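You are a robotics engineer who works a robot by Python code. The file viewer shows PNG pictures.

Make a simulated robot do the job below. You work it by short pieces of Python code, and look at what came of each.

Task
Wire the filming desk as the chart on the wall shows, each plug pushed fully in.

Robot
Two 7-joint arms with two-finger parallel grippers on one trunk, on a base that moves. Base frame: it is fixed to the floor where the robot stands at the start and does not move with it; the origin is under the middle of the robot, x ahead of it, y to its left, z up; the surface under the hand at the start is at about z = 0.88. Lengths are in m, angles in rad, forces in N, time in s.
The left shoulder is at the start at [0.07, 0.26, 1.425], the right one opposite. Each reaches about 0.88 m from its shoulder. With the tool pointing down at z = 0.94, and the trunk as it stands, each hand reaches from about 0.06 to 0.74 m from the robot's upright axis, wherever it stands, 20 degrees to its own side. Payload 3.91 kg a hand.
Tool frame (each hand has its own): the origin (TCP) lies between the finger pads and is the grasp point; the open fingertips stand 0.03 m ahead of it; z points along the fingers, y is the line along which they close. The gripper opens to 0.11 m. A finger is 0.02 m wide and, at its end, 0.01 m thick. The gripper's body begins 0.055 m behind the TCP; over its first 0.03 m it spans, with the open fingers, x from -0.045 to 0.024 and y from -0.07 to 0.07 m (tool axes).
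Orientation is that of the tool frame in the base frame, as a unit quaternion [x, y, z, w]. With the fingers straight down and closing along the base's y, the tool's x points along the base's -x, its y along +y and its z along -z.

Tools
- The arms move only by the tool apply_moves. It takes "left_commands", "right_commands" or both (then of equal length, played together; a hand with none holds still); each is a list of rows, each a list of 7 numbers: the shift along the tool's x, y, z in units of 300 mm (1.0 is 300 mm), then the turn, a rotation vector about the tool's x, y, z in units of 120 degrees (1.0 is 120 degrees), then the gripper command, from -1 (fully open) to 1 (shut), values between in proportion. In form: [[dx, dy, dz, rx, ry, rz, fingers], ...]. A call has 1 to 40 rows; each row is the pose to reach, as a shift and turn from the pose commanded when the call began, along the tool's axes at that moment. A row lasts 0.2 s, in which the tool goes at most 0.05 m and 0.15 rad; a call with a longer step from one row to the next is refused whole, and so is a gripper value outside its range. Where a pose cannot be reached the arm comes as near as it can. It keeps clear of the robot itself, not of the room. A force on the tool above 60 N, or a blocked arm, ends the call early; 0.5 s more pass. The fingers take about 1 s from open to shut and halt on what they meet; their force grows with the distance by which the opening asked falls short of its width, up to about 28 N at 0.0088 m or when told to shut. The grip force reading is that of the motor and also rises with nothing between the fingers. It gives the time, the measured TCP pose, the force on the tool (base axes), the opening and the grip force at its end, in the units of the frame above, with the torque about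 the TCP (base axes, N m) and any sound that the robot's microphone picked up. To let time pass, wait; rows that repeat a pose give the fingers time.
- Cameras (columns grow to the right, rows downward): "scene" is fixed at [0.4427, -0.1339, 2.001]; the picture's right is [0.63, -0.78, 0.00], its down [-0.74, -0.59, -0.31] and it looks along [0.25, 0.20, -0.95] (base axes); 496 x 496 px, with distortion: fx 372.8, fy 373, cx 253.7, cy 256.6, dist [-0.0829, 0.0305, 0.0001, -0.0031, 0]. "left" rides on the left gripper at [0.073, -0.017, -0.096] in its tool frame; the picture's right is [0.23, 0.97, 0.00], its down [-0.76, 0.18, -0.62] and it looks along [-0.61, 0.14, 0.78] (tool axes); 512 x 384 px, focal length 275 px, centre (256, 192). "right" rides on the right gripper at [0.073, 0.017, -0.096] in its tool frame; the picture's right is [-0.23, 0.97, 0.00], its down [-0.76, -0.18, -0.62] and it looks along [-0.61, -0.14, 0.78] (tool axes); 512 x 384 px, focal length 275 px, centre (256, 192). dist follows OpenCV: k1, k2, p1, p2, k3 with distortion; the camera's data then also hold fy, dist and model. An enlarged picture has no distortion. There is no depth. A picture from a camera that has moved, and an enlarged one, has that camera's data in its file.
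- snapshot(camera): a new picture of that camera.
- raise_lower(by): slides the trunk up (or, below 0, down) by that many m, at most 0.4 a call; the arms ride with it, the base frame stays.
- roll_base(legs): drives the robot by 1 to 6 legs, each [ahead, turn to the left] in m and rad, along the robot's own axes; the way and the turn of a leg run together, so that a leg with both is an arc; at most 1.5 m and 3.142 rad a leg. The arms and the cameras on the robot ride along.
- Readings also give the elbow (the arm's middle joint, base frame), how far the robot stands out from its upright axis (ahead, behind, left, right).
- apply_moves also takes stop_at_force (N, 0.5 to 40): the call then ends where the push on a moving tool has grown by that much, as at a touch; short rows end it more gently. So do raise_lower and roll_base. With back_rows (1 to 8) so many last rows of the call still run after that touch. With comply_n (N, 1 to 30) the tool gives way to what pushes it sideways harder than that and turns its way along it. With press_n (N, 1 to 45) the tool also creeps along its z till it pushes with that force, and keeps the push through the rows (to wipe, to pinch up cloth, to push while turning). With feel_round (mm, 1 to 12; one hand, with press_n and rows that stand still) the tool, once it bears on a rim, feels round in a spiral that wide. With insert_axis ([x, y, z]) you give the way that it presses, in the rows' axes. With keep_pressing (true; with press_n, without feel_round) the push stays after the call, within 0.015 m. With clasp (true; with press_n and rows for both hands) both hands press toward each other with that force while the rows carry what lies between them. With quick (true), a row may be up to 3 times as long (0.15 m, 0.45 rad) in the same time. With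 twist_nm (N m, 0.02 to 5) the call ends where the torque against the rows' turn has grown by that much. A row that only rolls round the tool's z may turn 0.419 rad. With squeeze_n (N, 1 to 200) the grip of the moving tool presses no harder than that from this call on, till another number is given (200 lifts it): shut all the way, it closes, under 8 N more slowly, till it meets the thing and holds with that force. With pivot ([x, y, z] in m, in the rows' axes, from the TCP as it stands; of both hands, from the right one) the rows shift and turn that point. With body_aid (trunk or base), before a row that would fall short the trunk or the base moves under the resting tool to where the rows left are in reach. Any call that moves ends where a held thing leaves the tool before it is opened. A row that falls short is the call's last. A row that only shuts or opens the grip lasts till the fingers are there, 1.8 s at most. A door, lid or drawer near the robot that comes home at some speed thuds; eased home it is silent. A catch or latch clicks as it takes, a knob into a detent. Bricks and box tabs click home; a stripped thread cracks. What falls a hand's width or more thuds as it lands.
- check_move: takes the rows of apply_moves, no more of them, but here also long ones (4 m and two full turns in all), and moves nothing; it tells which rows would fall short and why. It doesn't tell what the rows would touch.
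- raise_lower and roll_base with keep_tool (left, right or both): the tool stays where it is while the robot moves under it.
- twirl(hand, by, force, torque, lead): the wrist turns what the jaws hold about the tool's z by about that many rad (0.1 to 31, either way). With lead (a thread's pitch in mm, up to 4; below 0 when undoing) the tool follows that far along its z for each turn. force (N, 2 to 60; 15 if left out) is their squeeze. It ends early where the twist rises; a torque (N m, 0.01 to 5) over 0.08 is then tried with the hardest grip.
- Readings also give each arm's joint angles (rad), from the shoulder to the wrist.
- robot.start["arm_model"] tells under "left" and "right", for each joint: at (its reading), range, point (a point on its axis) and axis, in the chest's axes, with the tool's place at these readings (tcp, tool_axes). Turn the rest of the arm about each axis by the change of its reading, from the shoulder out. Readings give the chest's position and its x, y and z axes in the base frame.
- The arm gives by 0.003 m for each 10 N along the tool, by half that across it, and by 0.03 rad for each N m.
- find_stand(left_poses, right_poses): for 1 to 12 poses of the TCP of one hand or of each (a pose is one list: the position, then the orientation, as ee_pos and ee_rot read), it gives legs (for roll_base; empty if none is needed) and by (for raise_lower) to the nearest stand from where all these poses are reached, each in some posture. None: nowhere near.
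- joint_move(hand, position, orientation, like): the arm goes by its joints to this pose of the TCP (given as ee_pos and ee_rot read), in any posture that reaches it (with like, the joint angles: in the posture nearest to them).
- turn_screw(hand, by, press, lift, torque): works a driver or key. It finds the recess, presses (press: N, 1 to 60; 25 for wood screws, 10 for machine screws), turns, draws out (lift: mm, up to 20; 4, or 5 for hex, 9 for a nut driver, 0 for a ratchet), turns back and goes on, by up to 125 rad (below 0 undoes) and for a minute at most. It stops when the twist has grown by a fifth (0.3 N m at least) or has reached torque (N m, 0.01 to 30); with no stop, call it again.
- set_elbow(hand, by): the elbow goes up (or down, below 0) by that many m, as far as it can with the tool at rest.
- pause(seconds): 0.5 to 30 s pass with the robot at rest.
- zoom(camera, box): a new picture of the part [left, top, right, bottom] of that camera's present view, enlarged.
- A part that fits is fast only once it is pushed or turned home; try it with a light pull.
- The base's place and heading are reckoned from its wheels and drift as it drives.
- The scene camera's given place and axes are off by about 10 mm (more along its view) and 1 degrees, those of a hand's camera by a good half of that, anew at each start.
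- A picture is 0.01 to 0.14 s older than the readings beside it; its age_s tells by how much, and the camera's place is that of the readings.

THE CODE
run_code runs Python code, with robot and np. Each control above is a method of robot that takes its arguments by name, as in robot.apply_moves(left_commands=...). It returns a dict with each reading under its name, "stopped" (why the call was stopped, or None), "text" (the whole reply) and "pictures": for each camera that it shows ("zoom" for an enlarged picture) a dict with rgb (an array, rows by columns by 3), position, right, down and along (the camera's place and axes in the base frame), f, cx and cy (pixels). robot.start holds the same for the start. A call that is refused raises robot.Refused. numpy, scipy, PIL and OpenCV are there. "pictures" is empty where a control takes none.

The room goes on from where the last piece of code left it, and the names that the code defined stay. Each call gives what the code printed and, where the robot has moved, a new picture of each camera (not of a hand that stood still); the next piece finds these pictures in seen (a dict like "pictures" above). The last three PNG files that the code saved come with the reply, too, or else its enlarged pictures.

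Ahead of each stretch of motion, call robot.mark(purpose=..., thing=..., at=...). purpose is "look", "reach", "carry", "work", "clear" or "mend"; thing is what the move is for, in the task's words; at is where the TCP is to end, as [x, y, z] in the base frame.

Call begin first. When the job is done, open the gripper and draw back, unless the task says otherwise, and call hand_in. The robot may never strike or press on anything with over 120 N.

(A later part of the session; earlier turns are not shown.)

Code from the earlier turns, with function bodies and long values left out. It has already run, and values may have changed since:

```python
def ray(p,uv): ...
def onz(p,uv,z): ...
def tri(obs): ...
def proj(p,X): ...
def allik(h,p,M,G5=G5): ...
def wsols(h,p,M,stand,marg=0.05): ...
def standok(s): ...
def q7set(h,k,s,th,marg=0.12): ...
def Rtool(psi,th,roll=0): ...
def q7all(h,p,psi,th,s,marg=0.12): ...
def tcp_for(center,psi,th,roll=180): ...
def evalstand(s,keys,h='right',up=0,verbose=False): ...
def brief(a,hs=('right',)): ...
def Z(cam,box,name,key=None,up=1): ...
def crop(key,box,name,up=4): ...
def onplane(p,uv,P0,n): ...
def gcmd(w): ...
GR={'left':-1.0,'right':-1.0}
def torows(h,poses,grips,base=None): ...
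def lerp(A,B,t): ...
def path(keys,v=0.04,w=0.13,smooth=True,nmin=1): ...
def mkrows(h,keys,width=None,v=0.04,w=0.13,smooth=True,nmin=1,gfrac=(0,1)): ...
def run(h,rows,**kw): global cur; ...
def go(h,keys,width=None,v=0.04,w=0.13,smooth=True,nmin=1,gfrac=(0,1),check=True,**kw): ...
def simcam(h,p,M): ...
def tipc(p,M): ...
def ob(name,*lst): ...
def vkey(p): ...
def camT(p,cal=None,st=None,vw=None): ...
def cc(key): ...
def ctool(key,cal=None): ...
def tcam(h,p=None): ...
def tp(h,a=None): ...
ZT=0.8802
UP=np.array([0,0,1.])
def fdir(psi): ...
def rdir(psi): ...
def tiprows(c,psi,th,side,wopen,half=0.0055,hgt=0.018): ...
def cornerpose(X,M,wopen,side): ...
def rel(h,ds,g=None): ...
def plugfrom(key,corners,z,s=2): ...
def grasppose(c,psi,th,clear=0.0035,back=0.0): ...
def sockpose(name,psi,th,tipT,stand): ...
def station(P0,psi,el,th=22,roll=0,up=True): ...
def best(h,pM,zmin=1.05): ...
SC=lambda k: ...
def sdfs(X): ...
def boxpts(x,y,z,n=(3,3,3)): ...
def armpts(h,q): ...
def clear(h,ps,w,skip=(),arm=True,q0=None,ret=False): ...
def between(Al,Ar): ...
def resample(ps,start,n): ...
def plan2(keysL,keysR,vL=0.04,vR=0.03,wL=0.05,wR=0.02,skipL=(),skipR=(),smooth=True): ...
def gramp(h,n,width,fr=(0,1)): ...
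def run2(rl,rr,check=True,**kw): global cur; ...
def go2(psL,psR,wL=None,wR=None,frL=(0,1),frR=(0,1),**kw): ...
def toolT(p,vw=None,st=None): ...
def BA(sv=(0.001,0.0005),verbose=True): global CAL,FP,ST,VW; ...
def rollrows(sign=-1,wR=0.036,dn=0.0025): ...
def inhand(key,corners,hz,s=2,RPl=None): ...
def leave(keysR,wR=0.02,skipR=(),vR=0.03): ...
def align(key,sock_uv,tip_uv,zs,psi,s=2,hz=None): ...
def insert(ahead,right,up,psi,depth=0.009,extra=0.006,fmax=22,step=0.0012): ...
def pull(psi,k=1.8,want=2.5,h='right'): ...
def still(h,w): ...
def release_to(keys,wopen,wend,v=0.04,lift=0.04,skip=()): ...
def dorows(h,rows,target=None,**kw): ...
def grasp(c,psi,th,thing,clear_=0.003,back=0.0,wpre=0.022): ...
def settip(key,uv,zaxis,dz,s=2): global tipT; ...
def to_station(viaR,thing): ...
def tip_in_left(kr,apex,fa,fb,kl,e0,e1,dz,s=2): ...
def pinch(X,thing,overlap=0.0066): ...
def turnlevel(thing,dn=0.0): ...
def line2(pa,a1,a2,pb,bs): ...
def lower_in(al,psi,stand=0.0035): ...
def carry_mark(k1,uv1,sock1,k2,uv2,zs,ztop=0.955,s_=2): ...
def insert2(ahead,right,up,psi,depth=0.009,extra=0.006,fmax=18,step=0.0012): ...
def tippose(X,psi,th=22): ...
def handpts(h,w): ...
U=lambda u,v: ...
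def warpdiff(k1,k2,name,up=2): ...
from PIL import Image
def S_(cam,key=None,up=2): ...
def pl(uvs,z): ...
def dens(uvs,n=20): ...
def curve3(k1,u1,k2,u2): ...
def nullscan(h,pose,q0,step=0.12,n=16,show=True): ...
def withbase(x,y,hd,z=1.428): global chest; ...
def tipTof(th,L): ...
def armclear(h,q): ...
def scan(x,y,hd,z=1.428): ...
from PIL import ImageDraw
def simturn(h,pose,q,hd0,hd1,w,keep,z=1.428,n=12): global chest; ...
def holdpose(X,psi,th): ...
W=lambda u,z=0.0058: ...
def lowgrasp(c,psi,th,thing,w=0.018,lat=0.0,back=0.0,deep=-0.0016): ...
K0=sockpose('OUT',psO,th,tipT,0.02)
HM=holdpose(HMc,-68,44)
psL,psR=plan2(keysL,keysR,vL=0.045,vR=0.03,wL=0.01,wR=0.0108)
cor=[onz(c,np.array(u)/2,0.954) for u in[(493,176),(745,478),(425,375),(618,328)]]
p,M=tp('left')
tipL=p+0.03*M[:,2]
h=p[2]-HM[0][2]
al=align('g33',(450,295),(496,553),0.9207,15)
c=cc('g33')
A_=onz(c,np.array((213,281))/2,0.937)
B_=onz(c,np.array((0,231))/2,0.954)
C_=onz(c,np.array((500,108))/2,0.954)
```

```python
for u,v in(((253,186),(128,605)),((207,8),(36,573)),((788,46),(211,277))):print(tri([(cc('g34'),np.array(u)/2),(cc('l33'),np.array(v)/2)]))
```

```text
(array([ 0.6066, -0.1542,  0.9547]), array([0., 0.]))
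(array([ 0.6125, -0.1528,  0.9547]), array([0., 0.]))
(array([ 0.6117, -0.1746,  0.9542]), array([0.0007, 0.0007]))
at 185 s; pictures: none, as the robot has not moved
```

```python
p,M=tp('right')
robot.mark(purpose="work",thing="green plug into MICROPHONE OUT",at=(p+fdir(15)*0.036).tolist())
a=insert(al[0],al[1],0.0002,14.8,depth=0.0135,extra=0.007,fmax=16,step=0.0016)
print(a['left_contact_force'],a['left_ee_pos'])
Z('right',[170,50,340,178],'/tmp/z1.png','g35',up=2)
Z('left',[360,170,460,245],'/tmp/z2.png','l35',up=2);
```

```text
t=189.1 stop=None 
 right p=[ 0.5748 -0.1917  0.9459] F=[-8.2 -3.4 -1.1] T=[-0.04  0.26  0.02] w=0.0108 gf=28.2 q=[ 1.36  0.33 -2.16  1.17 -0.48  0.06 -1.59] E=[ 0.292 -0.214  1.334]
right joints allow a turn about the tool's z of: [6.283, -1.571] |heard: snap
rows 18 travel past face 0.0151 right 0.0008 up -0.0015
[2.5, 4.3, 14.0] [0.6802, -0.1256, 0.983]
at 189 s; pictures: scene, right, z1.png, z2.png
```

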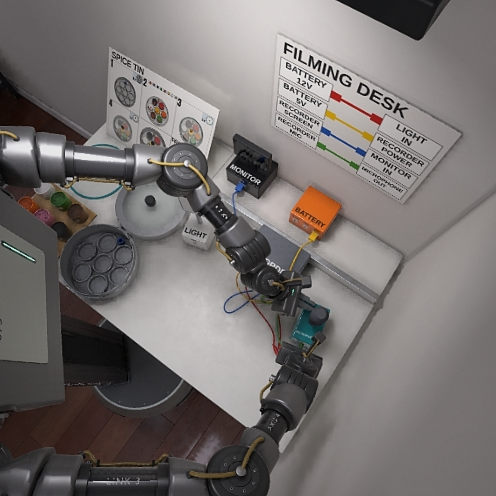

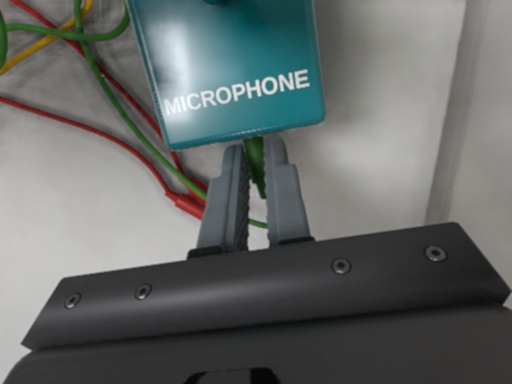

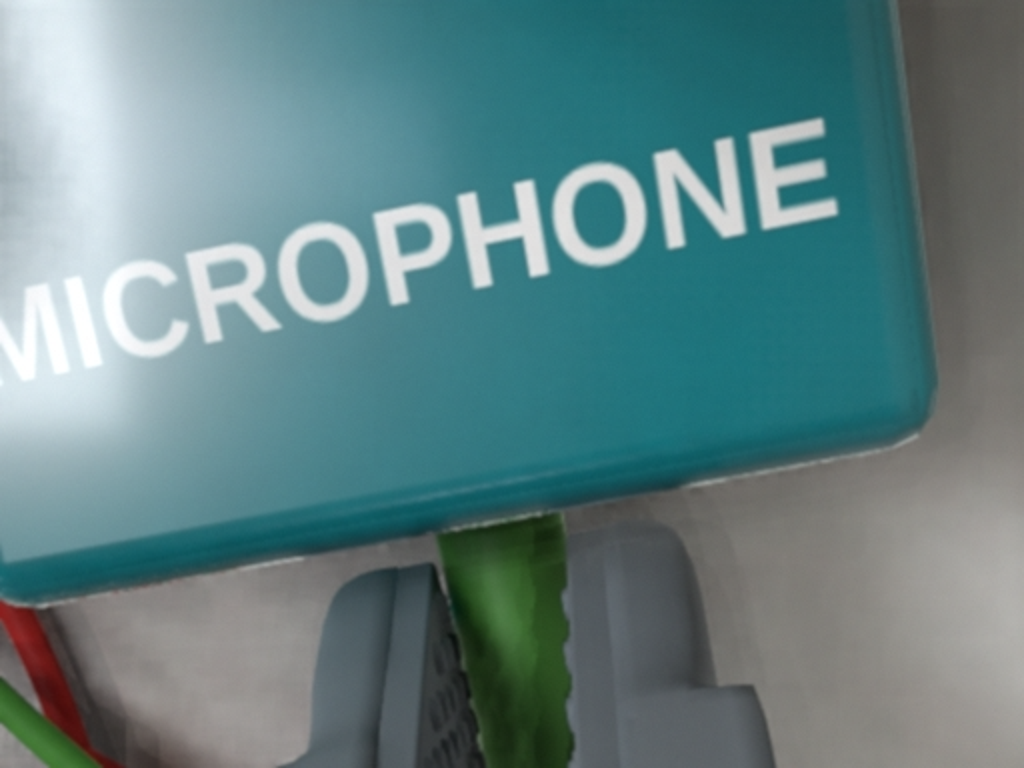

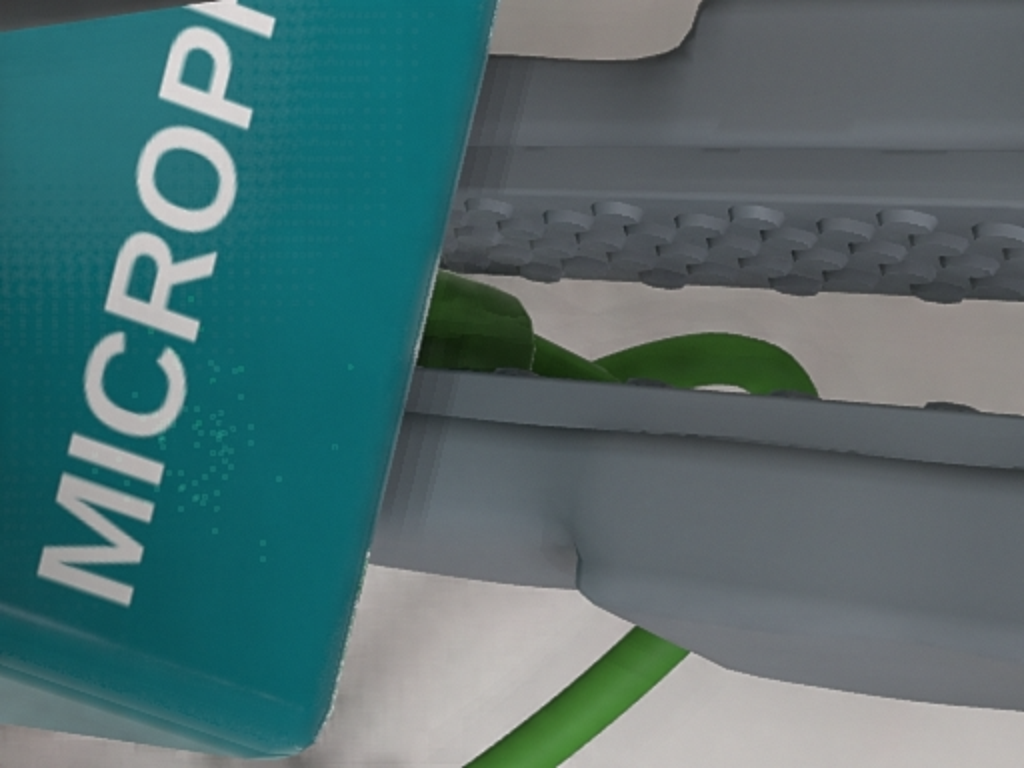

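```python
a=pull(15,k=1.5,want=2.5)
Z('right',[170,50,340,178],'/tmp/z0.png','g36',up=2)
Z('right',[70,90,290,255],'/tmp/z1.png','r40',up=2)
Z('left',[290,205,490,355],'/tmp/z2.png','l40',up=2)
Z('scene',[245,310,315,380],'/tmp/z3.png','sc40',up=2);
```

```text
t=190.2 stop=None 
 right p=[ 0.5744 -0.1916  0.9456] F=[ 3.2 -1.6 -4. ] T=[-0.05  0.09 -0.11] w=0.0108 gf=28.3 q=[ 1.36  0.34 -2.16  1.18 -0.47  0.05 -1.59] E=[ 0.287 -0.222  1.337]
right joints allow a turn about the tool's z of: [6.283, -1.571]
commanded back 0.0075 moved -0.0007 pull 2.7 N
at 190 s; pictures: scene, z1.png, z2.png, z3.png
```

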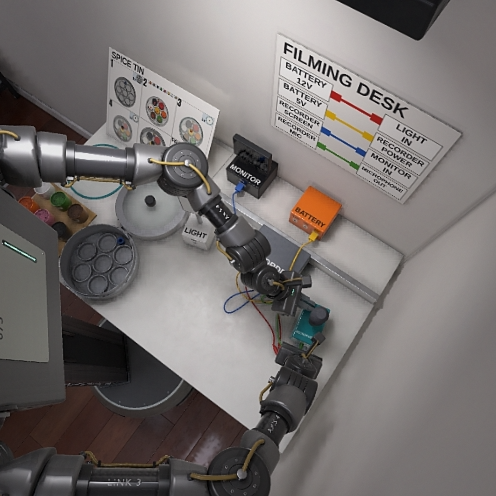

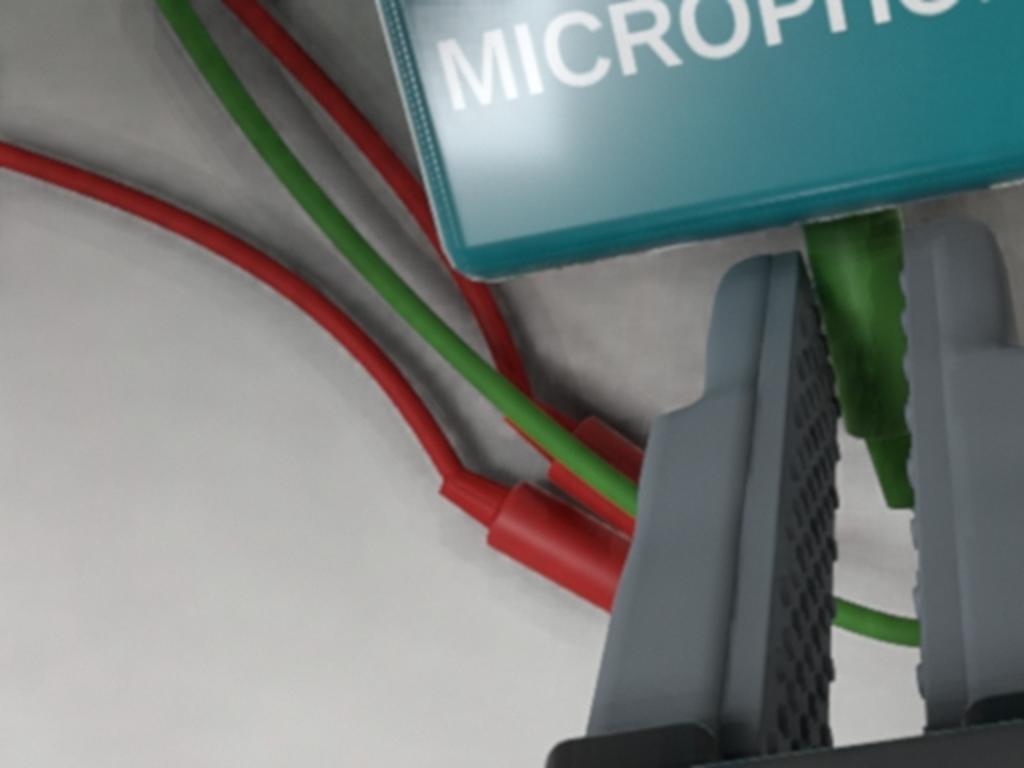

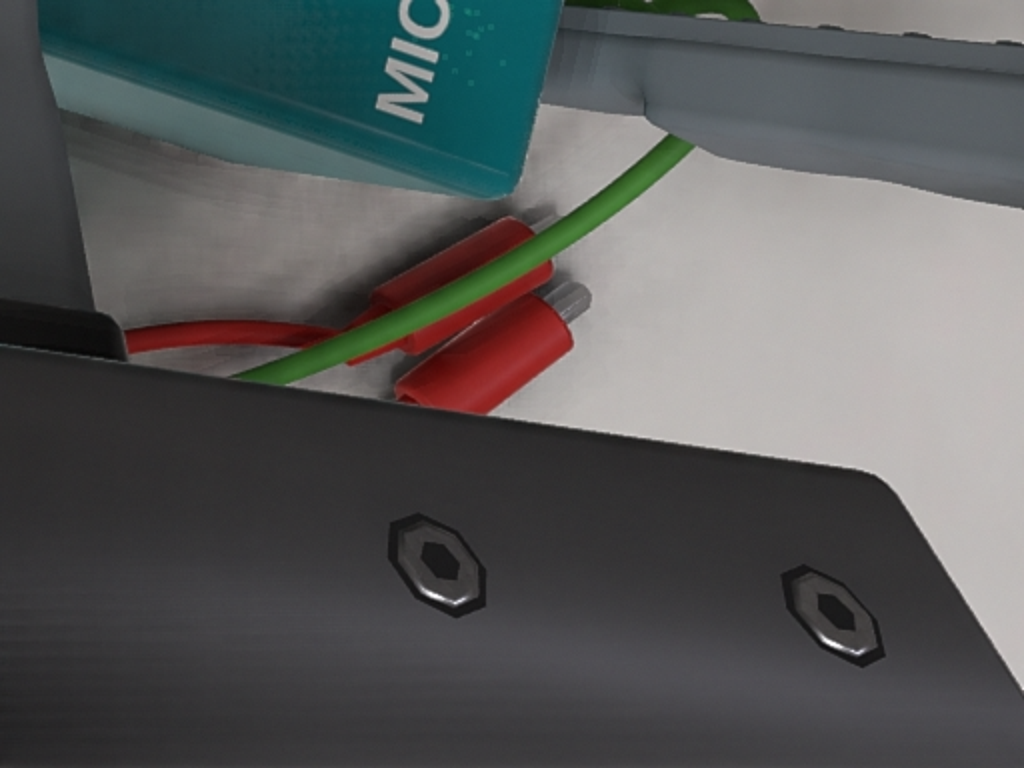

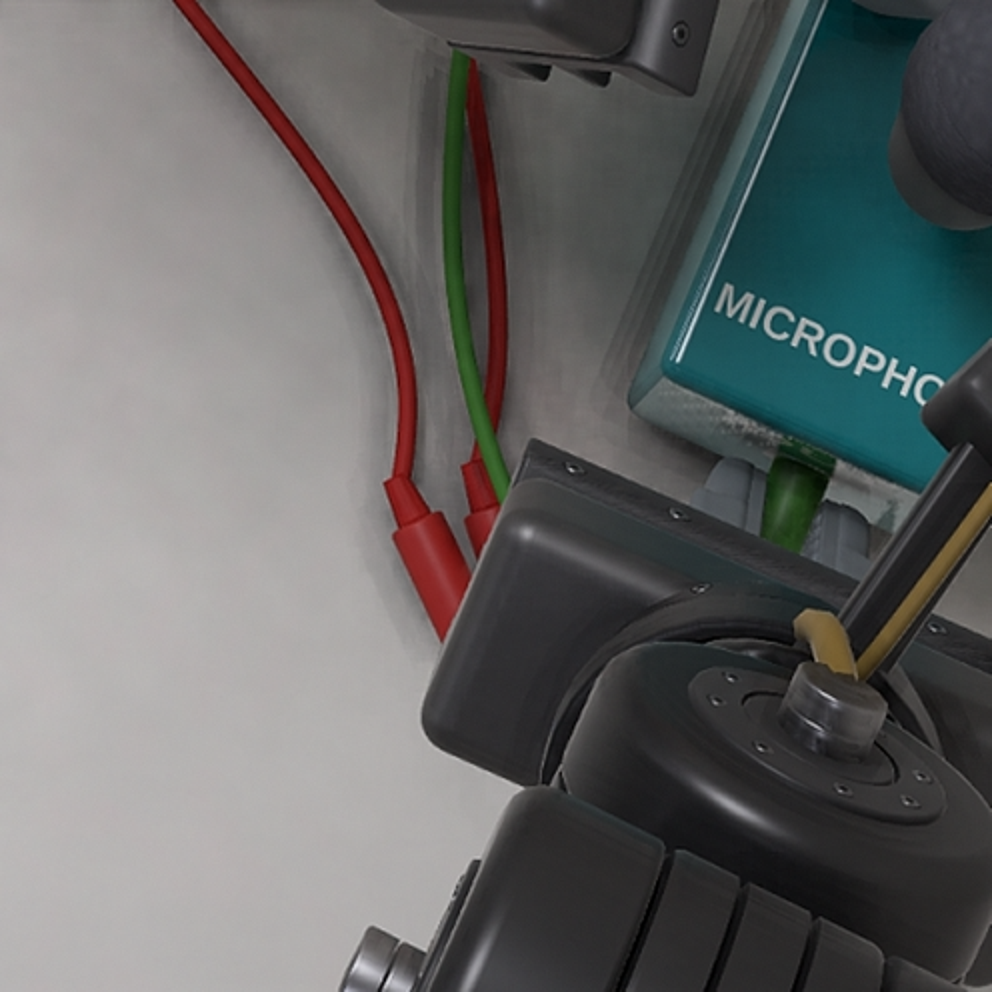

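```python
Gs=curve3('r40',[(175,5),(230,95),(300,185),(380,275),(460,355),(530,418),(590,468),(635,500)],'sc40',[(461,55),(452,170),(453,260),(465,350),(483,430),(503,495),(540,580)])
Gs2=curve3('l40',[(260,380),(400,322),(500,272),(600,210),(680,142)],'r40',[(380,275),(460,355),(530,418),(590,468),(635,500),(740,565),(835,610),(920,633)])
c=cc('r40');W=lambda u,z:onz(c,np.array(u)/2,ZT+z)
R2s=np.array([W(u,z) for u,z in[((452,478),.0058),((420,425),.005),((370,355),.003),((300,293),.002),((200,230),.002),((100,187),.002),((0,153),.002)]]);print('r2 strand',R2s.round(4))
R1s=np.array([W(u,z) for u,z in[((520,402),.0058),((497,340),.005),((470,275),.003),((420,195),.002),((330,100),.002),((240,5),.002)]]);print('r1 strand',R1s.round(4))
print('r2 rear',W((507,511),.0058),'r1 rear',W((567,445),.0058))
c=cc('sc40');print('scene r2 rear',onz(c,np.array((417,524))/2,ZT+.0058))
```

```text
(175, 5) [ 0.6165 -0.0844  0.8858] res 0.0002 [456. 124.]
(230, 95) [ 0.6045 -0.0926  0.8875] res 0.0003 [452. 192.]
(300, 185) [ 0.5926 -0.102   0.8872] res 0.0003 [454. 264.]
(380, 275) [ 0.5802 -0.1144  0.8889] res 0.0004 [465. 350.]
(460, 355) [ 0.5697 -0.1268  0.8907] res 0.0002 [482. 426.]
(530, 418) [ 0.5615 -0.138   0.893 ] res 0.0002 [502. 492.]
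(590, 468) [ 0.5555 -0.1481  0.8966] res 0.0000 [525. 546.]
(635, 500) [ 0.5517 -0.1548  0.8977] res 0.0007 [540. 580.]
(260, 380) [ 0.4198 -0.1441  0.5967] res 0.0002 [797. 592.]
(400, 322) [ 0.5019 -0.1594  0.7951] res 0.0000 [764. 576.]
(500, 272) [ 0.5241 -0.1688  0.8536] res 0.0001 [768. 578.]
(600, 210) [ 0.5324 -0.1808  0.8832] res 0.0001 [816. 601.]
(680, 142) [ 0.5356 -0.1934  0.8978] res 0.0001 [890. 625.]
r2 strand [[ 0.5489 -0.123   0.886 ]
 [ 0.5568 -0.1179  0.8852]
 [ 0.5669 -0.1095  0.8832]
 [ 0.5756 -0.0983  0.8822]
 [ 0.5842 -0.083   0.8822]
 [ 0.5897 -0.0676  0.8822]
 [ 0.5938 -0.0522  0.8822]]
r1 strand [[ 0.5619 -0.1341  0.886 ]
 [ 0.5711 -0.1304  0.8852]
 [ 0.5804 -0.1257  0.8832]
 [ 0.5917 -0.118   0.8822]
 [ 0.6046 -0.1048  0.8822]
 [ 0.6172 -0.0921  0.8822]]
r2 rear [ 0.5442 -0.1317  0.886 ] r1 rear [ 0.5557 -0.1414  0.886 ]
scene r2 rear [ 0.5462 -0.1283  0.886 ]
at 190 s; pictures: none, as the robot has not moved
```

```python
r2rear=np.array([0.5442,-0.1317,ZT]);f2=fdir(-119.5);l2=-rdir(-119.5)
cS=r2rear-0.013*f2+0.0008*l2;psS=-132.5
PreS=grasppose(cS,psS,0,clear=0.03)
HLc=np.array([0.69,0.268,0.955])+0.038*fdir(18.9)-0.018*rdir(18.9)
HL=holdpose(HLc,-71,54);HovL=(HL[0]+UP*0.02,HL[1])
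p,M=tp('right');pl_,Ml=tp('left')
keysR=[(p-M[:,2]*0.03+UP*0.02,M),(np.array([0.535,-0.18,1.0]),Rtool(-25,16,180)),(np.array([0.535,-0.135,0.995]),Rtool(-100,5,180)),PreS]
keysL=[(pl_+np.array([-0.003,0.012,0.045]),Ml),(np.array([0.66,0.02,1.15]),Rtool(-68,48,180)),(np.array([0.68,0.26,1.21]),Rtool(-70,54,180)),(np.array([0.695,0.37,1.13]),Rtool(-71,54,180)),(HovL[0]+np.array([-0.008,0.025,0.03]),HovL[1]),HovL]
psL,psR=plan2(keysL,keysR,vL=0.045,vR=0.03,wL=0.005,wR=0.02);print(len(psL))
_,q=clear('left',psL[3:]+[HL],0.005,ret=True,skip=('light','mic'))
_,q=clear('right',psR[4:]+[grasppose(cS,psS,0,clear=0)],0.012,ret=True,skip=('table',))
c2n=r2rear+0.0135*fdir(-130)-0.022*l2
G2=grasppose(c2n,-130,23,clear=0)
_,q=clear('right',path([grasppose(cS,psS,0,clear=0),grasppose(cS-0.022*l2,psS,0,clear=0),G2]),0.02,q0=q,ret=True,skip=('table',))
```

```text
right clear mm: mic 8(r0,p7) caps 16(r0,p164) wall 28(r2,p173) table 30(r22,p1) neck 37(r22,p74) | ikerr 0.0000 q [ 1.19  0.13 -1.67  0.98 -1.24 -0.23  0.87] E [ 0.334 -0.153  1.287]
left clear mm: head 4(r16,p31) neck 15(r0,p35) mic 17(r0,p3) pole 19(r22,p35) light 20(r22,p1) | ikerr 0.0256 q [ 1.14  1.13 -2.48  2.08  0.73 -0.39 -2.12] E [0.748 0.643 1.333]
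between arms mm [ 65.  78.  90. 105. 126. 140. 156. 179. 206. 228. 248. 271. 295. 321. 346. 371. 396. 420. 429. 425. 408. 389. 377.]
23
left clear mm: head 4(r13,p31) pole 19(r19,p35) lid 52(r20,p40) caps 57(r0,p35) neck 67(r0,p35) | ikerr 0.0256 q [ 1.09  1.09 -2.47  2.02  0.77 -0.38 -2.11] E [0.748 0.632 1.319]
right clear mm: mic 10(r19,p111) wall 29(r0,p173) caps 33(r18,p74) neck 37(r18,p74) stem 46(r18,p75) | ikerr 0.0001 q [ 1.14  0.1  -1.68  0.87 -1.18 -0.23  0.79] E [ 0.338 -0.138  1.27 ]
right clear mm: mic 13(r0,p111) caps 48(r3,p179) neck 53(r0,p74) stem 62(r0,p74) rec 99(r4,p56) | ikerr 0.0001 q [ 1.14 -0.14 -1.86  0.61 -1.4  -0.34  0.85] E [ 0.387 -0.064  1.268]
at 190 s; pictures: none, as the robot has not moved
```

```python
def tryL(keys,lab):
    ps=path([tp('left')]+keys,v=0.045);print(lab,len(ps));A,q=clear('left',ps[3:],0.005,ret=True)
    c_=robot.check_move(left_commands=torows('left',ps,[GR['left']]*len(ps)));print('  ',c_['text'][:200]);return ps
k0=(pl_+np.array([-0.003,0.012,0.045]),Ml)
for psl,thl in((-68,54),(-62,50)):
    HL=holdpose(HLc,psl,thl);HovL=(HL[0]+UP*0.02,HL[1])
    tryL([k0,(np.array([0.60,0.03,1.07]),Rtool(-66,48,180)),(np.array([0.565,0.25,1.04]),Rtool(-60,50,180)),(np.array([0.61,0.37,1.02]),Rtool(-60,thl,180)),(HovL[0]+np.array([-0.012,0.035,0.01]),HovL[1]),HovL],'front')
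    tryL([k0,(np.array([0.74,0.03,1.13]),Rtool(-62,46,180)),(np.array([0.80,0.22,1.13]),Rtool(-60,48,180)),(np.array([0.775,0.315,1.04]),Rtool(psl,thl,180)),HovL],'behind')
```

```text
front 17
left clear mm: head 12(r13,p54) pole 19(r13,p35) light 20(r13,p1) lid 64(r12,p1) rail 78(r13,p3) | ikerr 0.0723 q [ 1.21  0.53 -2.55  2.25 -1.45 -1.99  0.39] E [0.762 0.422 1.288]
   left hand would fall short: row 9, 10, 11 (row 9: joint 5, 7 at its end (1 is at the shoulder); short by 0.031 m and 0.017 rad; another posture of the arm reaches the last pose; with body_aid the robo
behind 15
left clear mm: head 2(r6,p73) pole 19(r11,p35) light 20(r11,p1) board 58(r9,p57) lid 69(r11,p1) | ikerr 0.0001 q [ 0.77  1.22 -1.97  2.1   0.56 -0.43 -2.18] E [0.716 0.684 1.308]
   every row is in reach
front 16
left clear mm: head 7(r12,p53) pole 19(r12,p35) light 20(r12,p1) lid 63(r11,p3) rail 80(r12,p3) | ikerr 0.0563 q [ 1.26  0.51 -2.55  2.28 -1.45 -1.85  0.44] E [0.766 0.411 1.303]
   left hand would fall short: row 8, 9, 10, 11 (row 8: joint 5, 7 at its end (1 is at the shoulder); short by 0.008 m and 0.0 rad; another posture of the arm reaches the last pose; with body_aid the rob
behind 15
left clear mm: head 2(r6,p73) pole 19(r11,p35) light 20(r11,p1) lid 68(r11,p3) board 69(r9,p57) | ikerr 0.0001 q [ 0.78  1.19 -1.96  2.16  0.55 -0.61 -2.14] E [0.719 0.677 1.304]
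   every row is in reach
at 190 s; pictures: scene
```

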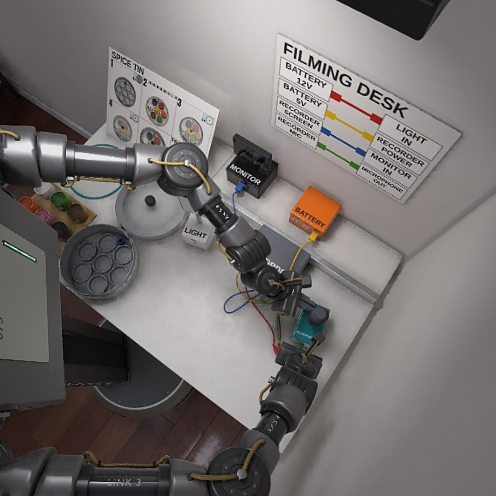

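```python
psl,thl=-71,54
HL=holdpose(HLc,psl,thl);HovL=(HL[0]+UP*0.02,HL[1])
for a1,a2,a3 in(([0.75,0.02,1.15],[0.82,0.2,1.16],[0.78,0.34,1.05]),([0.76,0.0,1.16],[0.82,0.24,1.17],[0.775,0.35,1.06])):
    keysL=[k0,(np.array(a1),Rtool(-66,46,180)),(np.array(a2),Rtool(-68,48,180)),(np.array(a3),Rtool(psl,thl,180)),HovL]
    ps=tryL(keysL,'behind');clear('left',ps[3:-3],0.005)
    for pp in ps[-5:]+[HL]:
        A,r=handpts('left',0.005);print('   head',round(1000*(sdfs(A@pp[1].T+pp[0])['head']-r).min()),end='')
    print()
```

```text
behind 17
left clear mm: head 13(r13,p54) pole 19(r13,p35) light 20(r13,p1) board 52(r10,p57) lid 69(r13,p29) | ikerr 0.0001 q [ 0.82  1.23 -2.01  2.09  0.52 -0.37 -2.17] E [0.719 0.684 1.315]
   every row is in reach
left clear mm: head 32(r8,p73) board 52(r10,p57) pole 83(r10,p45) light 94(r10,p31) caps 96(r0,p35) | ikerr 0.0001 q [ 1.07  1.36 -1.91  2.08  0.13 -0.29 -1.93] E [0.719 0.707 1.37 ]
   head 35   head 37   head 35   head 25   head 13   head 25
behind 18
left clear mm: head 13(r14,p54) pole 19(r14,p35) light 20(r14,p1) board 60(r11,p57) lid 69(r14,p29) | ikerr 0.0001 q [ 0.83  1.23 -2.02  2.09  0.52 -0.37 -2.17] E [0.72  0.683 1.316]
   every row is in reach
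left clear mm: head 40(r9,p73) board 60(r11,p57) pole 89(r11,p31) caps 89(r0,p35) back 96(r5,p173) | ikerr 0.0001 q [ 1.07  1.42 -1.92  2.11  0.14 -0.27 -1.95] E [0.709 0.722 1.379]
   head 40   head 43   head 40   head 23   head 13   head 25
at 190 s; pictures: scene
```

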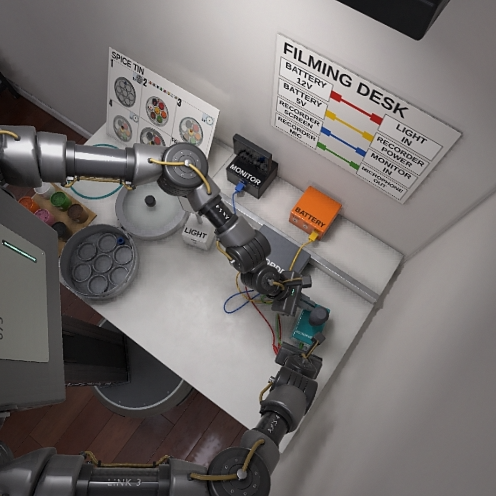

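```python
HovL=(HL[0]+UP*0.026-0.014*rdir(18.9)+0.004*fdir(18.9),HL[1])
keysL=[k0,(np.array(a1),Rtool(-66,46,180)),(np.array(a2),Rtool(-68,48,180)),(np.array(a3),Rtool(psl,thl,180)),HovL]
p,M=tp('right')
keysR=[(p-M[:,2]*0.03+UP*0.02,M),(np.array([0.535,-0.18,1.0]),Rtool(-25,16,180)),(np.array([0.535,-0.135,0.995]),Rtool(-100,5,180)),PreS]
psR=[(p,M),(p,M)]+path([(p,M)]+keysR,v=0.03);n=len(psR)
sl=tp('left');psL=[sl]+resample(path([sl]+keysL,v=0.04),sl,n-1)
Ar,_=clear('right',psR,0.02,ret=True);Al,_=clear('left',psL[3:],0.005,ret=True);between([Al[0]]*3+Al,Ar)
gR=[gcmd(0.02)]*7+[gcmd(0.02-0.0104*min(1,(i+1)/(n-11))) for i in range(n-7)]
robot.mark(purpose="reach",thing="red plug",at=grasppose(cS,psS,0,clear=0)[0].tolist())
a=run2(torows('left',psL,[GR['left']]*n),torows('right',psR,gR))
print(1000*(tp('left')[0]-HovL[0]),1000*(tp('right')[0]-PreS[0]))
Z('right',[170,40,350,175],'/tmp/z1.png','r41',up=2);S_('left');Z('scene',[225,275,335,385],'/tmp/z3.png','sc41',up=2);
```

```text
right clear mm: mic 4(r0,p7) caps 13(r0,p164) wall 28(r4,p173) table 30(r24,p1) neck 36(r0,p164) | ikerr 0.0000 q [ 1.19  0.13 -1.67  0.98 -1.24 -0.23  0.87] E [ 0.334 -0.153  1.287]
left clear mm: head 18(r21,p54) light 26(r21,p1) pole 31(r21,p35) caps 36(r0,p35) neck 42(r0,p35) | ikerr 0.0000 q [ 0.83  1.27 -2.03  2.11  0.53 -0.35 -2.18] E [0.715 0.695 1.325]
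between arms mm [ 83.  83.  83.  88. 112. 138. 167. 191. 215. 234. 253. 272. 293. 314. 335. 359. 379. 391. 401. 416. 434. 440. 426. 402. 389.]
t=197.3 stop=None 
 left p=[0.7131 0.3363 1.0042] F=[ 1.  -0.3  0.7] T=[-0.03  0.02  0.03] w=0.0046 gf=0.1 q=[ 0.84  1.27 -2.03  2.1   0.51 -0.35 -2.18] E=[0.715 0.695 1.326]
 right p=[ 0.5504 -0.1227  0.9407] F=[-0.6  0.6 -0.2] T=[ 0.   -0.03  0.  ] w=0.0092 gf=0.1 q=[ 1.2   0.15 -1.69  1.01 -1.23 -0.21  0.89] E=[ 0.334 -0.157  1.29 ]
left joints allow a turn about the tool's z of: [0.698, -5.061] |right joints allow a turn about the tool's z of: [2.269, -4.363] chest z 1.4294
[ 2.0778  0.9294 -2.3147] [-0.6536 -3.2569  0.1347]
at 197 s; pictures: scene, right, left, z1.png, s_left.png, z3.png
```

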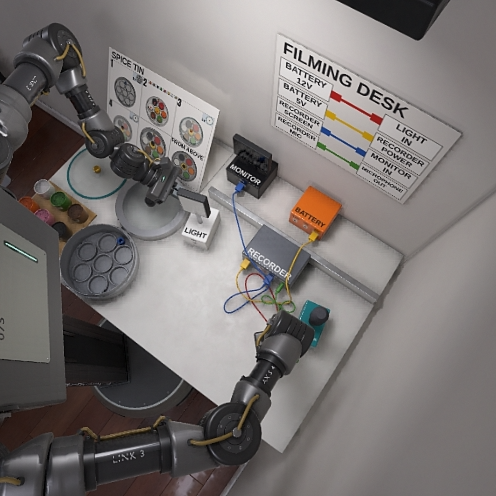

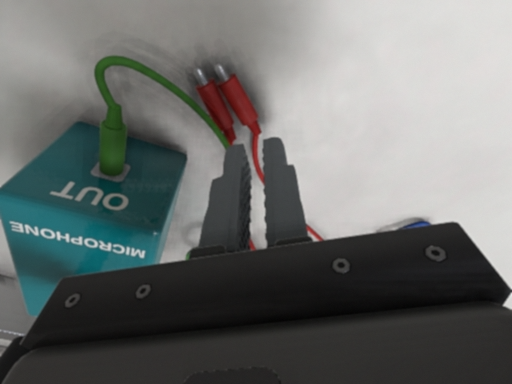

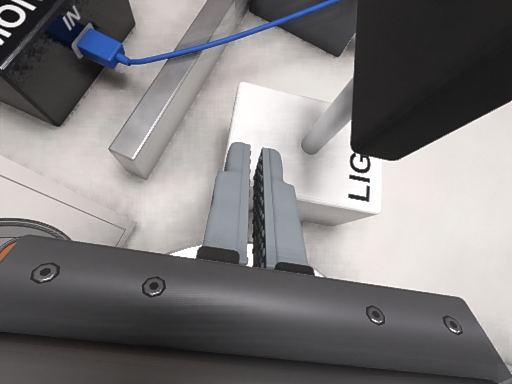

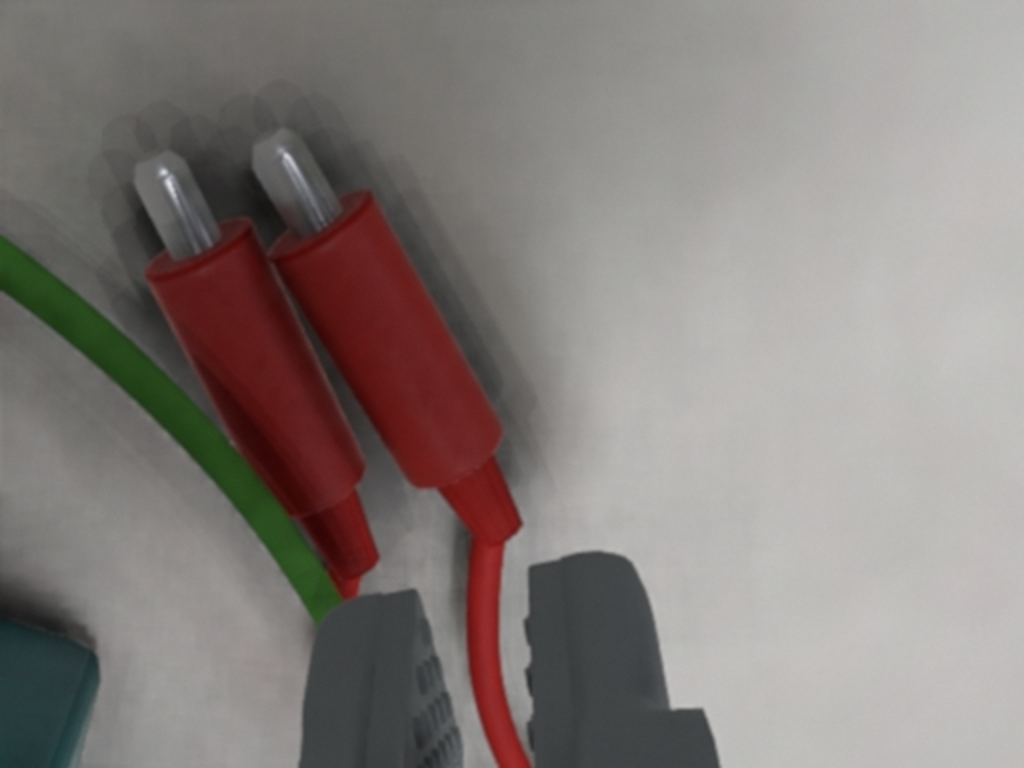

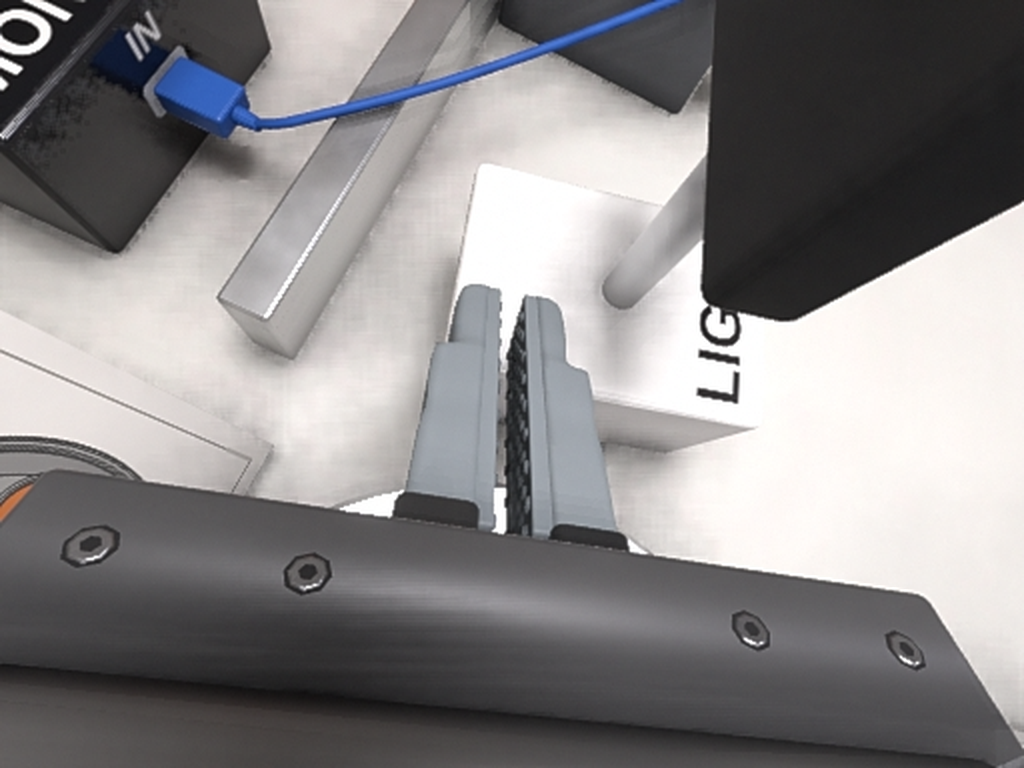

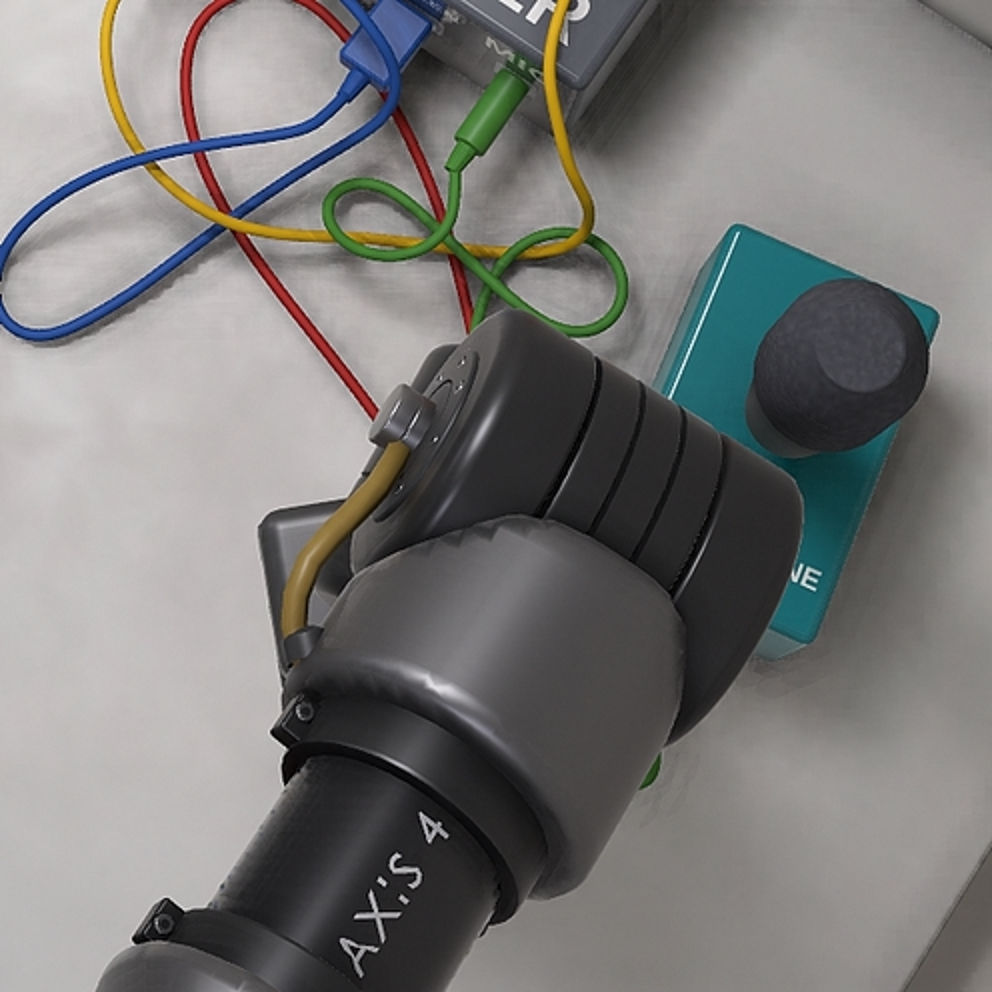

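```python
c=cc('r41');W=lambda u,z=0.0058:onz(c,np.array(u)/2,ZT+z)
c2,ps2=plugfrom('r41',[(269,256),(370,193),(502,435),(414,485)],ZT+0.0058)
c1,ps1=plugfrom('r41',[(147,273),(249,220),(366,466),(280,512)],ZT+0.0058)
r2rear=W((458,460));f2=fdir(ps2);l2=-rdir(ps2)
AL=lambda X:np.round(1000*np.array([(X-r2rear)@f2,(X-r2rear)@l2]),1)
print('r2 relief end',AL(W((497,532))),'strand',[AL(W(u,z)) for u,z in(((486,560),.0055),((484,640),.005),((497,720),.004),((515,765),.003))],'r1 rear',AL(W((323,489))),'r1 relief end',AL(W((357,568))))
cS=r2rear-0.0135*f2+0.0008*l2;psS=ps2-13
im=Image.open('/tmp/z1.png').convert('RGB');d=ImageDraw.Draw(im)
for sg in(1,-1):
    pts=[tuple(proj(c,cS+a_*fdir(psS)-sg*b_*rdir(psS))*2) for a_,b_ in((.01,.0046),(.01,.0146),(-.01,.0146),(-.01,.0046),(.01,.0046))];d.line(pts,fill='cyan',width=2)
im.save('/tmp/z2.png');print(cS,psS,tp('right')[0])
```

```text
centre [ 0.5384 -0.1459  0.886 ] len 0.027605610121170732 wid 0.011739879566261626 psi -116.75252490066784
centre [ 0.5482 -0.1553  0.886 ] len 0.02761246959646317 wid 0.011663042527140574 psi -122.79078866488896
r2 relief end [-9.4  0.3] strand [array([-12. ,   3.1]), array([-21.3,   8.4]), array([-32.4,  12.6]), array([-40. ,  14.1])] r1 rear [ 4.  14.4] r1 relief end [-5.9 16.2]
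[ 0.5513 -0.1219  0.886 ] -129.75252490066782 [ 0.5506 -0.124   0.9403]
at 197 s; pictures: z2.png
```

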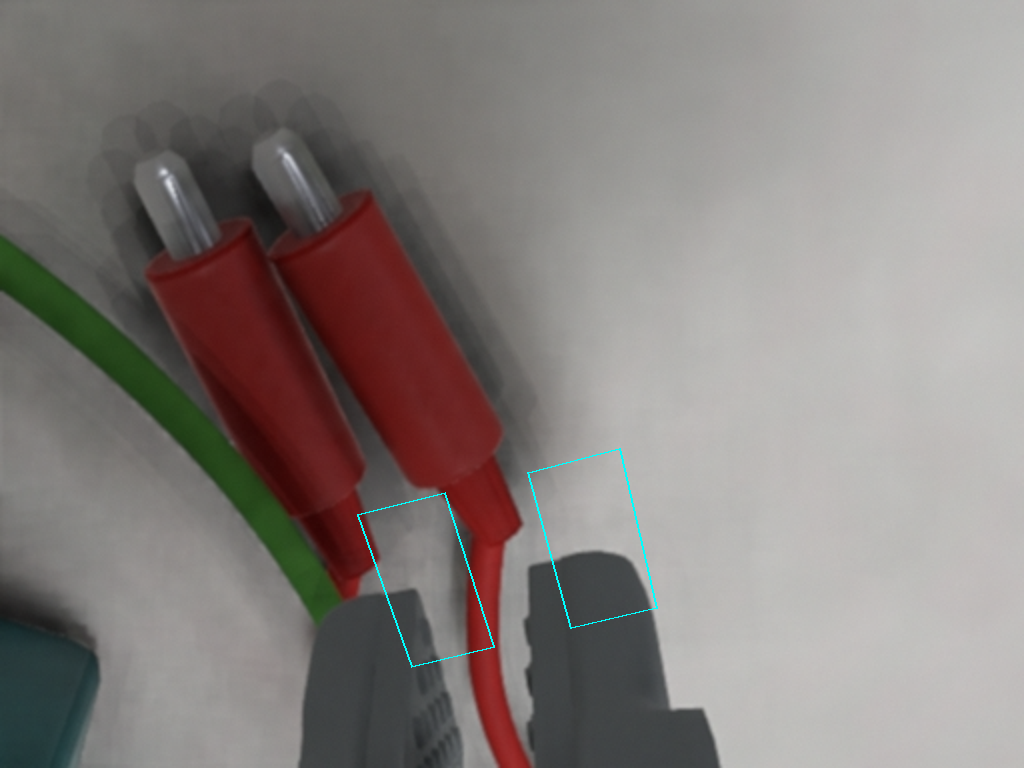

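```python
cS=r2rear-0.0168*f2+0.0036*l2;psS=ps2-21.5
GS=grasppose(cS,psS,0,clear=0.0008)
p,M=tp('right');h=p[2]-GS[0][2]
ps=[lerp((np.r_[p[:2],GS[0][2]+h*0.8],M),(GS[0]+UP*h*0.8,GS[1]),0.6)]+[(GS[0]+UP*z,GS[1]) for z in(h*0.55,h*0.33,0.005,0.002,0.0)]
clear('right',ps,0.0096,skip=('table',))
robot.mark(purpose="reach",thing="red lead, to part the two red plugs",at=GS[0].tolist())
a=dorows('right',torows('right',ps,[GR['right']]*len(ps)),GS,stop_at_force=4)
Z('right',[170,50,350,185],'/tmp/z1.png','r42',up=2);
```

```text
right clear mm: mic 11(r5,p93) neck 31(r1,p56) caps 32(r0,p74) stem 40(r1,p57) rec 107(r5,p57) | ikerr 0.0001 q [ 1.15  0.09 -1.71  0.86 -1.17 -0.2   0.9 ] E [ 0.342 -0.137  1.272]
t=199.4 stop=stopped in row 6 (right hand): the force on the tool changed by as much as was asked; the commanded pose now lies on the row's line, as far along as the tool got 
 right p=[ 0.5543 -0.1178  0.9148] F=[ 0.2  0.  -0.7] T=[-0.01 -0.02  0.03] w=0.0092 gf=0.1 q=[ 1.16  0.1  -1.69  0.9  -1.18 -0.22  0.92] E=[ 0.343 -0.14   1.274]
right joints allow a turn about the tool's z of: [4.887, -4.363] |stopped in row 6 (right hand): the force on the tool changed by as much as was asked; the commanded pose now lies on the row's line, as far along as the tool got
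 err mm [-0.6828  0.8189  3.6378] rot [ 0.0015 -0.0005 -0.0019]
at 199 s; pictures: scene, right, z1.png
```

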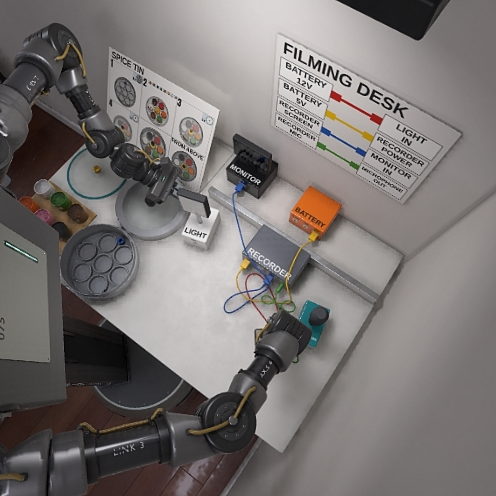

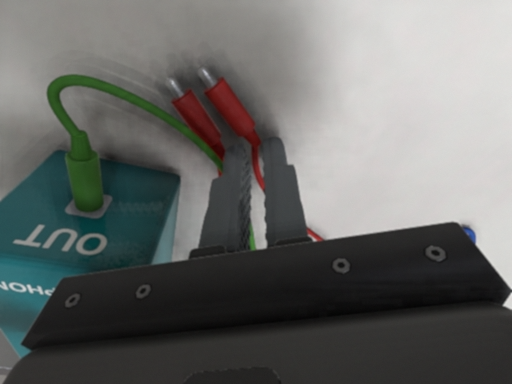

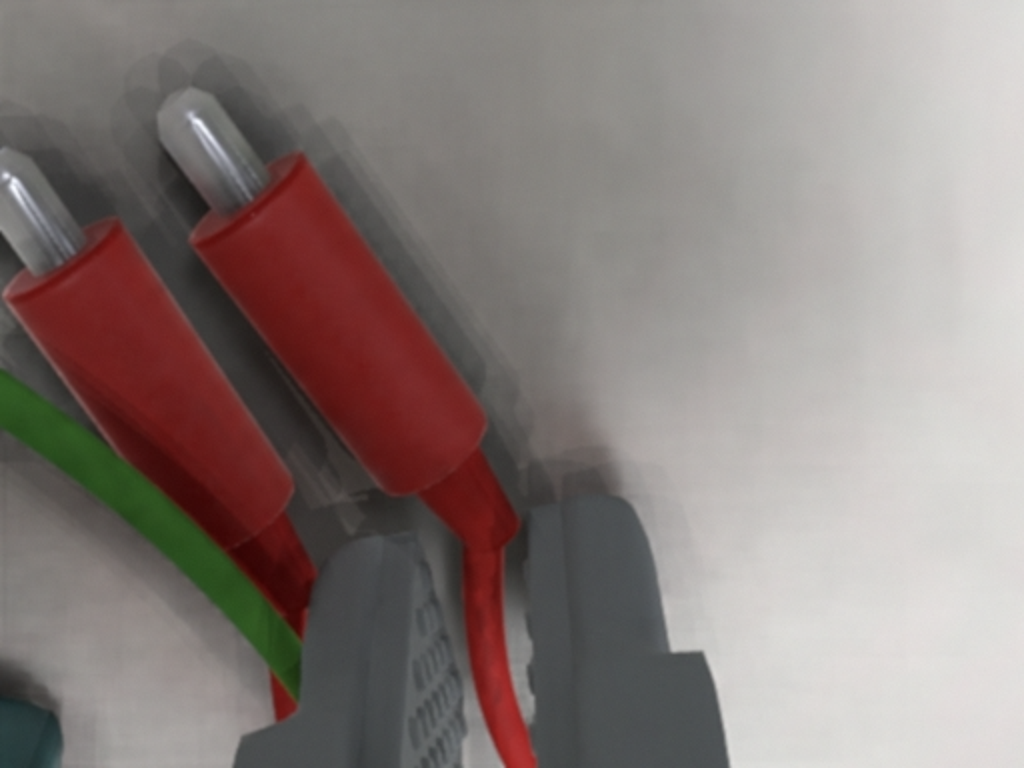

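```python
p,M=tp('right');fr=-l2;bk=-f2
robot.mark(purpose="work",thing="part the two red plugs",at=(p+0.021*fr+0.003*bk).tolist())
d0=0.0015*fr-0.0022*UP
rows=rel('right',[d0*0.5],g=gcmd(0.005))+rel('right',[d0,d0],g=gcmd(0.001))
a=run('right',rows)
if 0.0015<a['right_width']<0.007:
    a=run('right',rel('right',[(0.02*fr+0.003*bk)*t for t in(0.2,0.5,0.8,1)]))
Z('right',[170,50,350,185],'/tmp/z1.png','r43',up=2);
```

```text
t=200.1 stop=None 
 right p=[ 0.5533 -0.1175  0.9127] F=[-0.5 -0.2 -0.2] T=[ 0.    0.01 -0.02] w=0.0051 gf=27.9 q=[ 1.15  0.11 -1.69  0.9  -1.18 -0.22  0.92] E=[ 0.341 -0.141  1.27 ]
right joints allow a turn about the tool's z of: [4.887, -4.363]
t=201.3 stop=None 
 right p=[ 0.5383 -0.107   0.9131] F=[1.1 0.  2.1] T=[-0.05  0.01  0.03] w=0.0051 gf=27.8 q=[ 1.14  0.16 -1.67  1.04 -1.2  -0.28  1.  ] E=[ 0.327 -0.153  1.266]
right joints allow a turn about the tool's z of: [2.443, -4.538]
at 201 s; pictures: scene, right, z1.png
```

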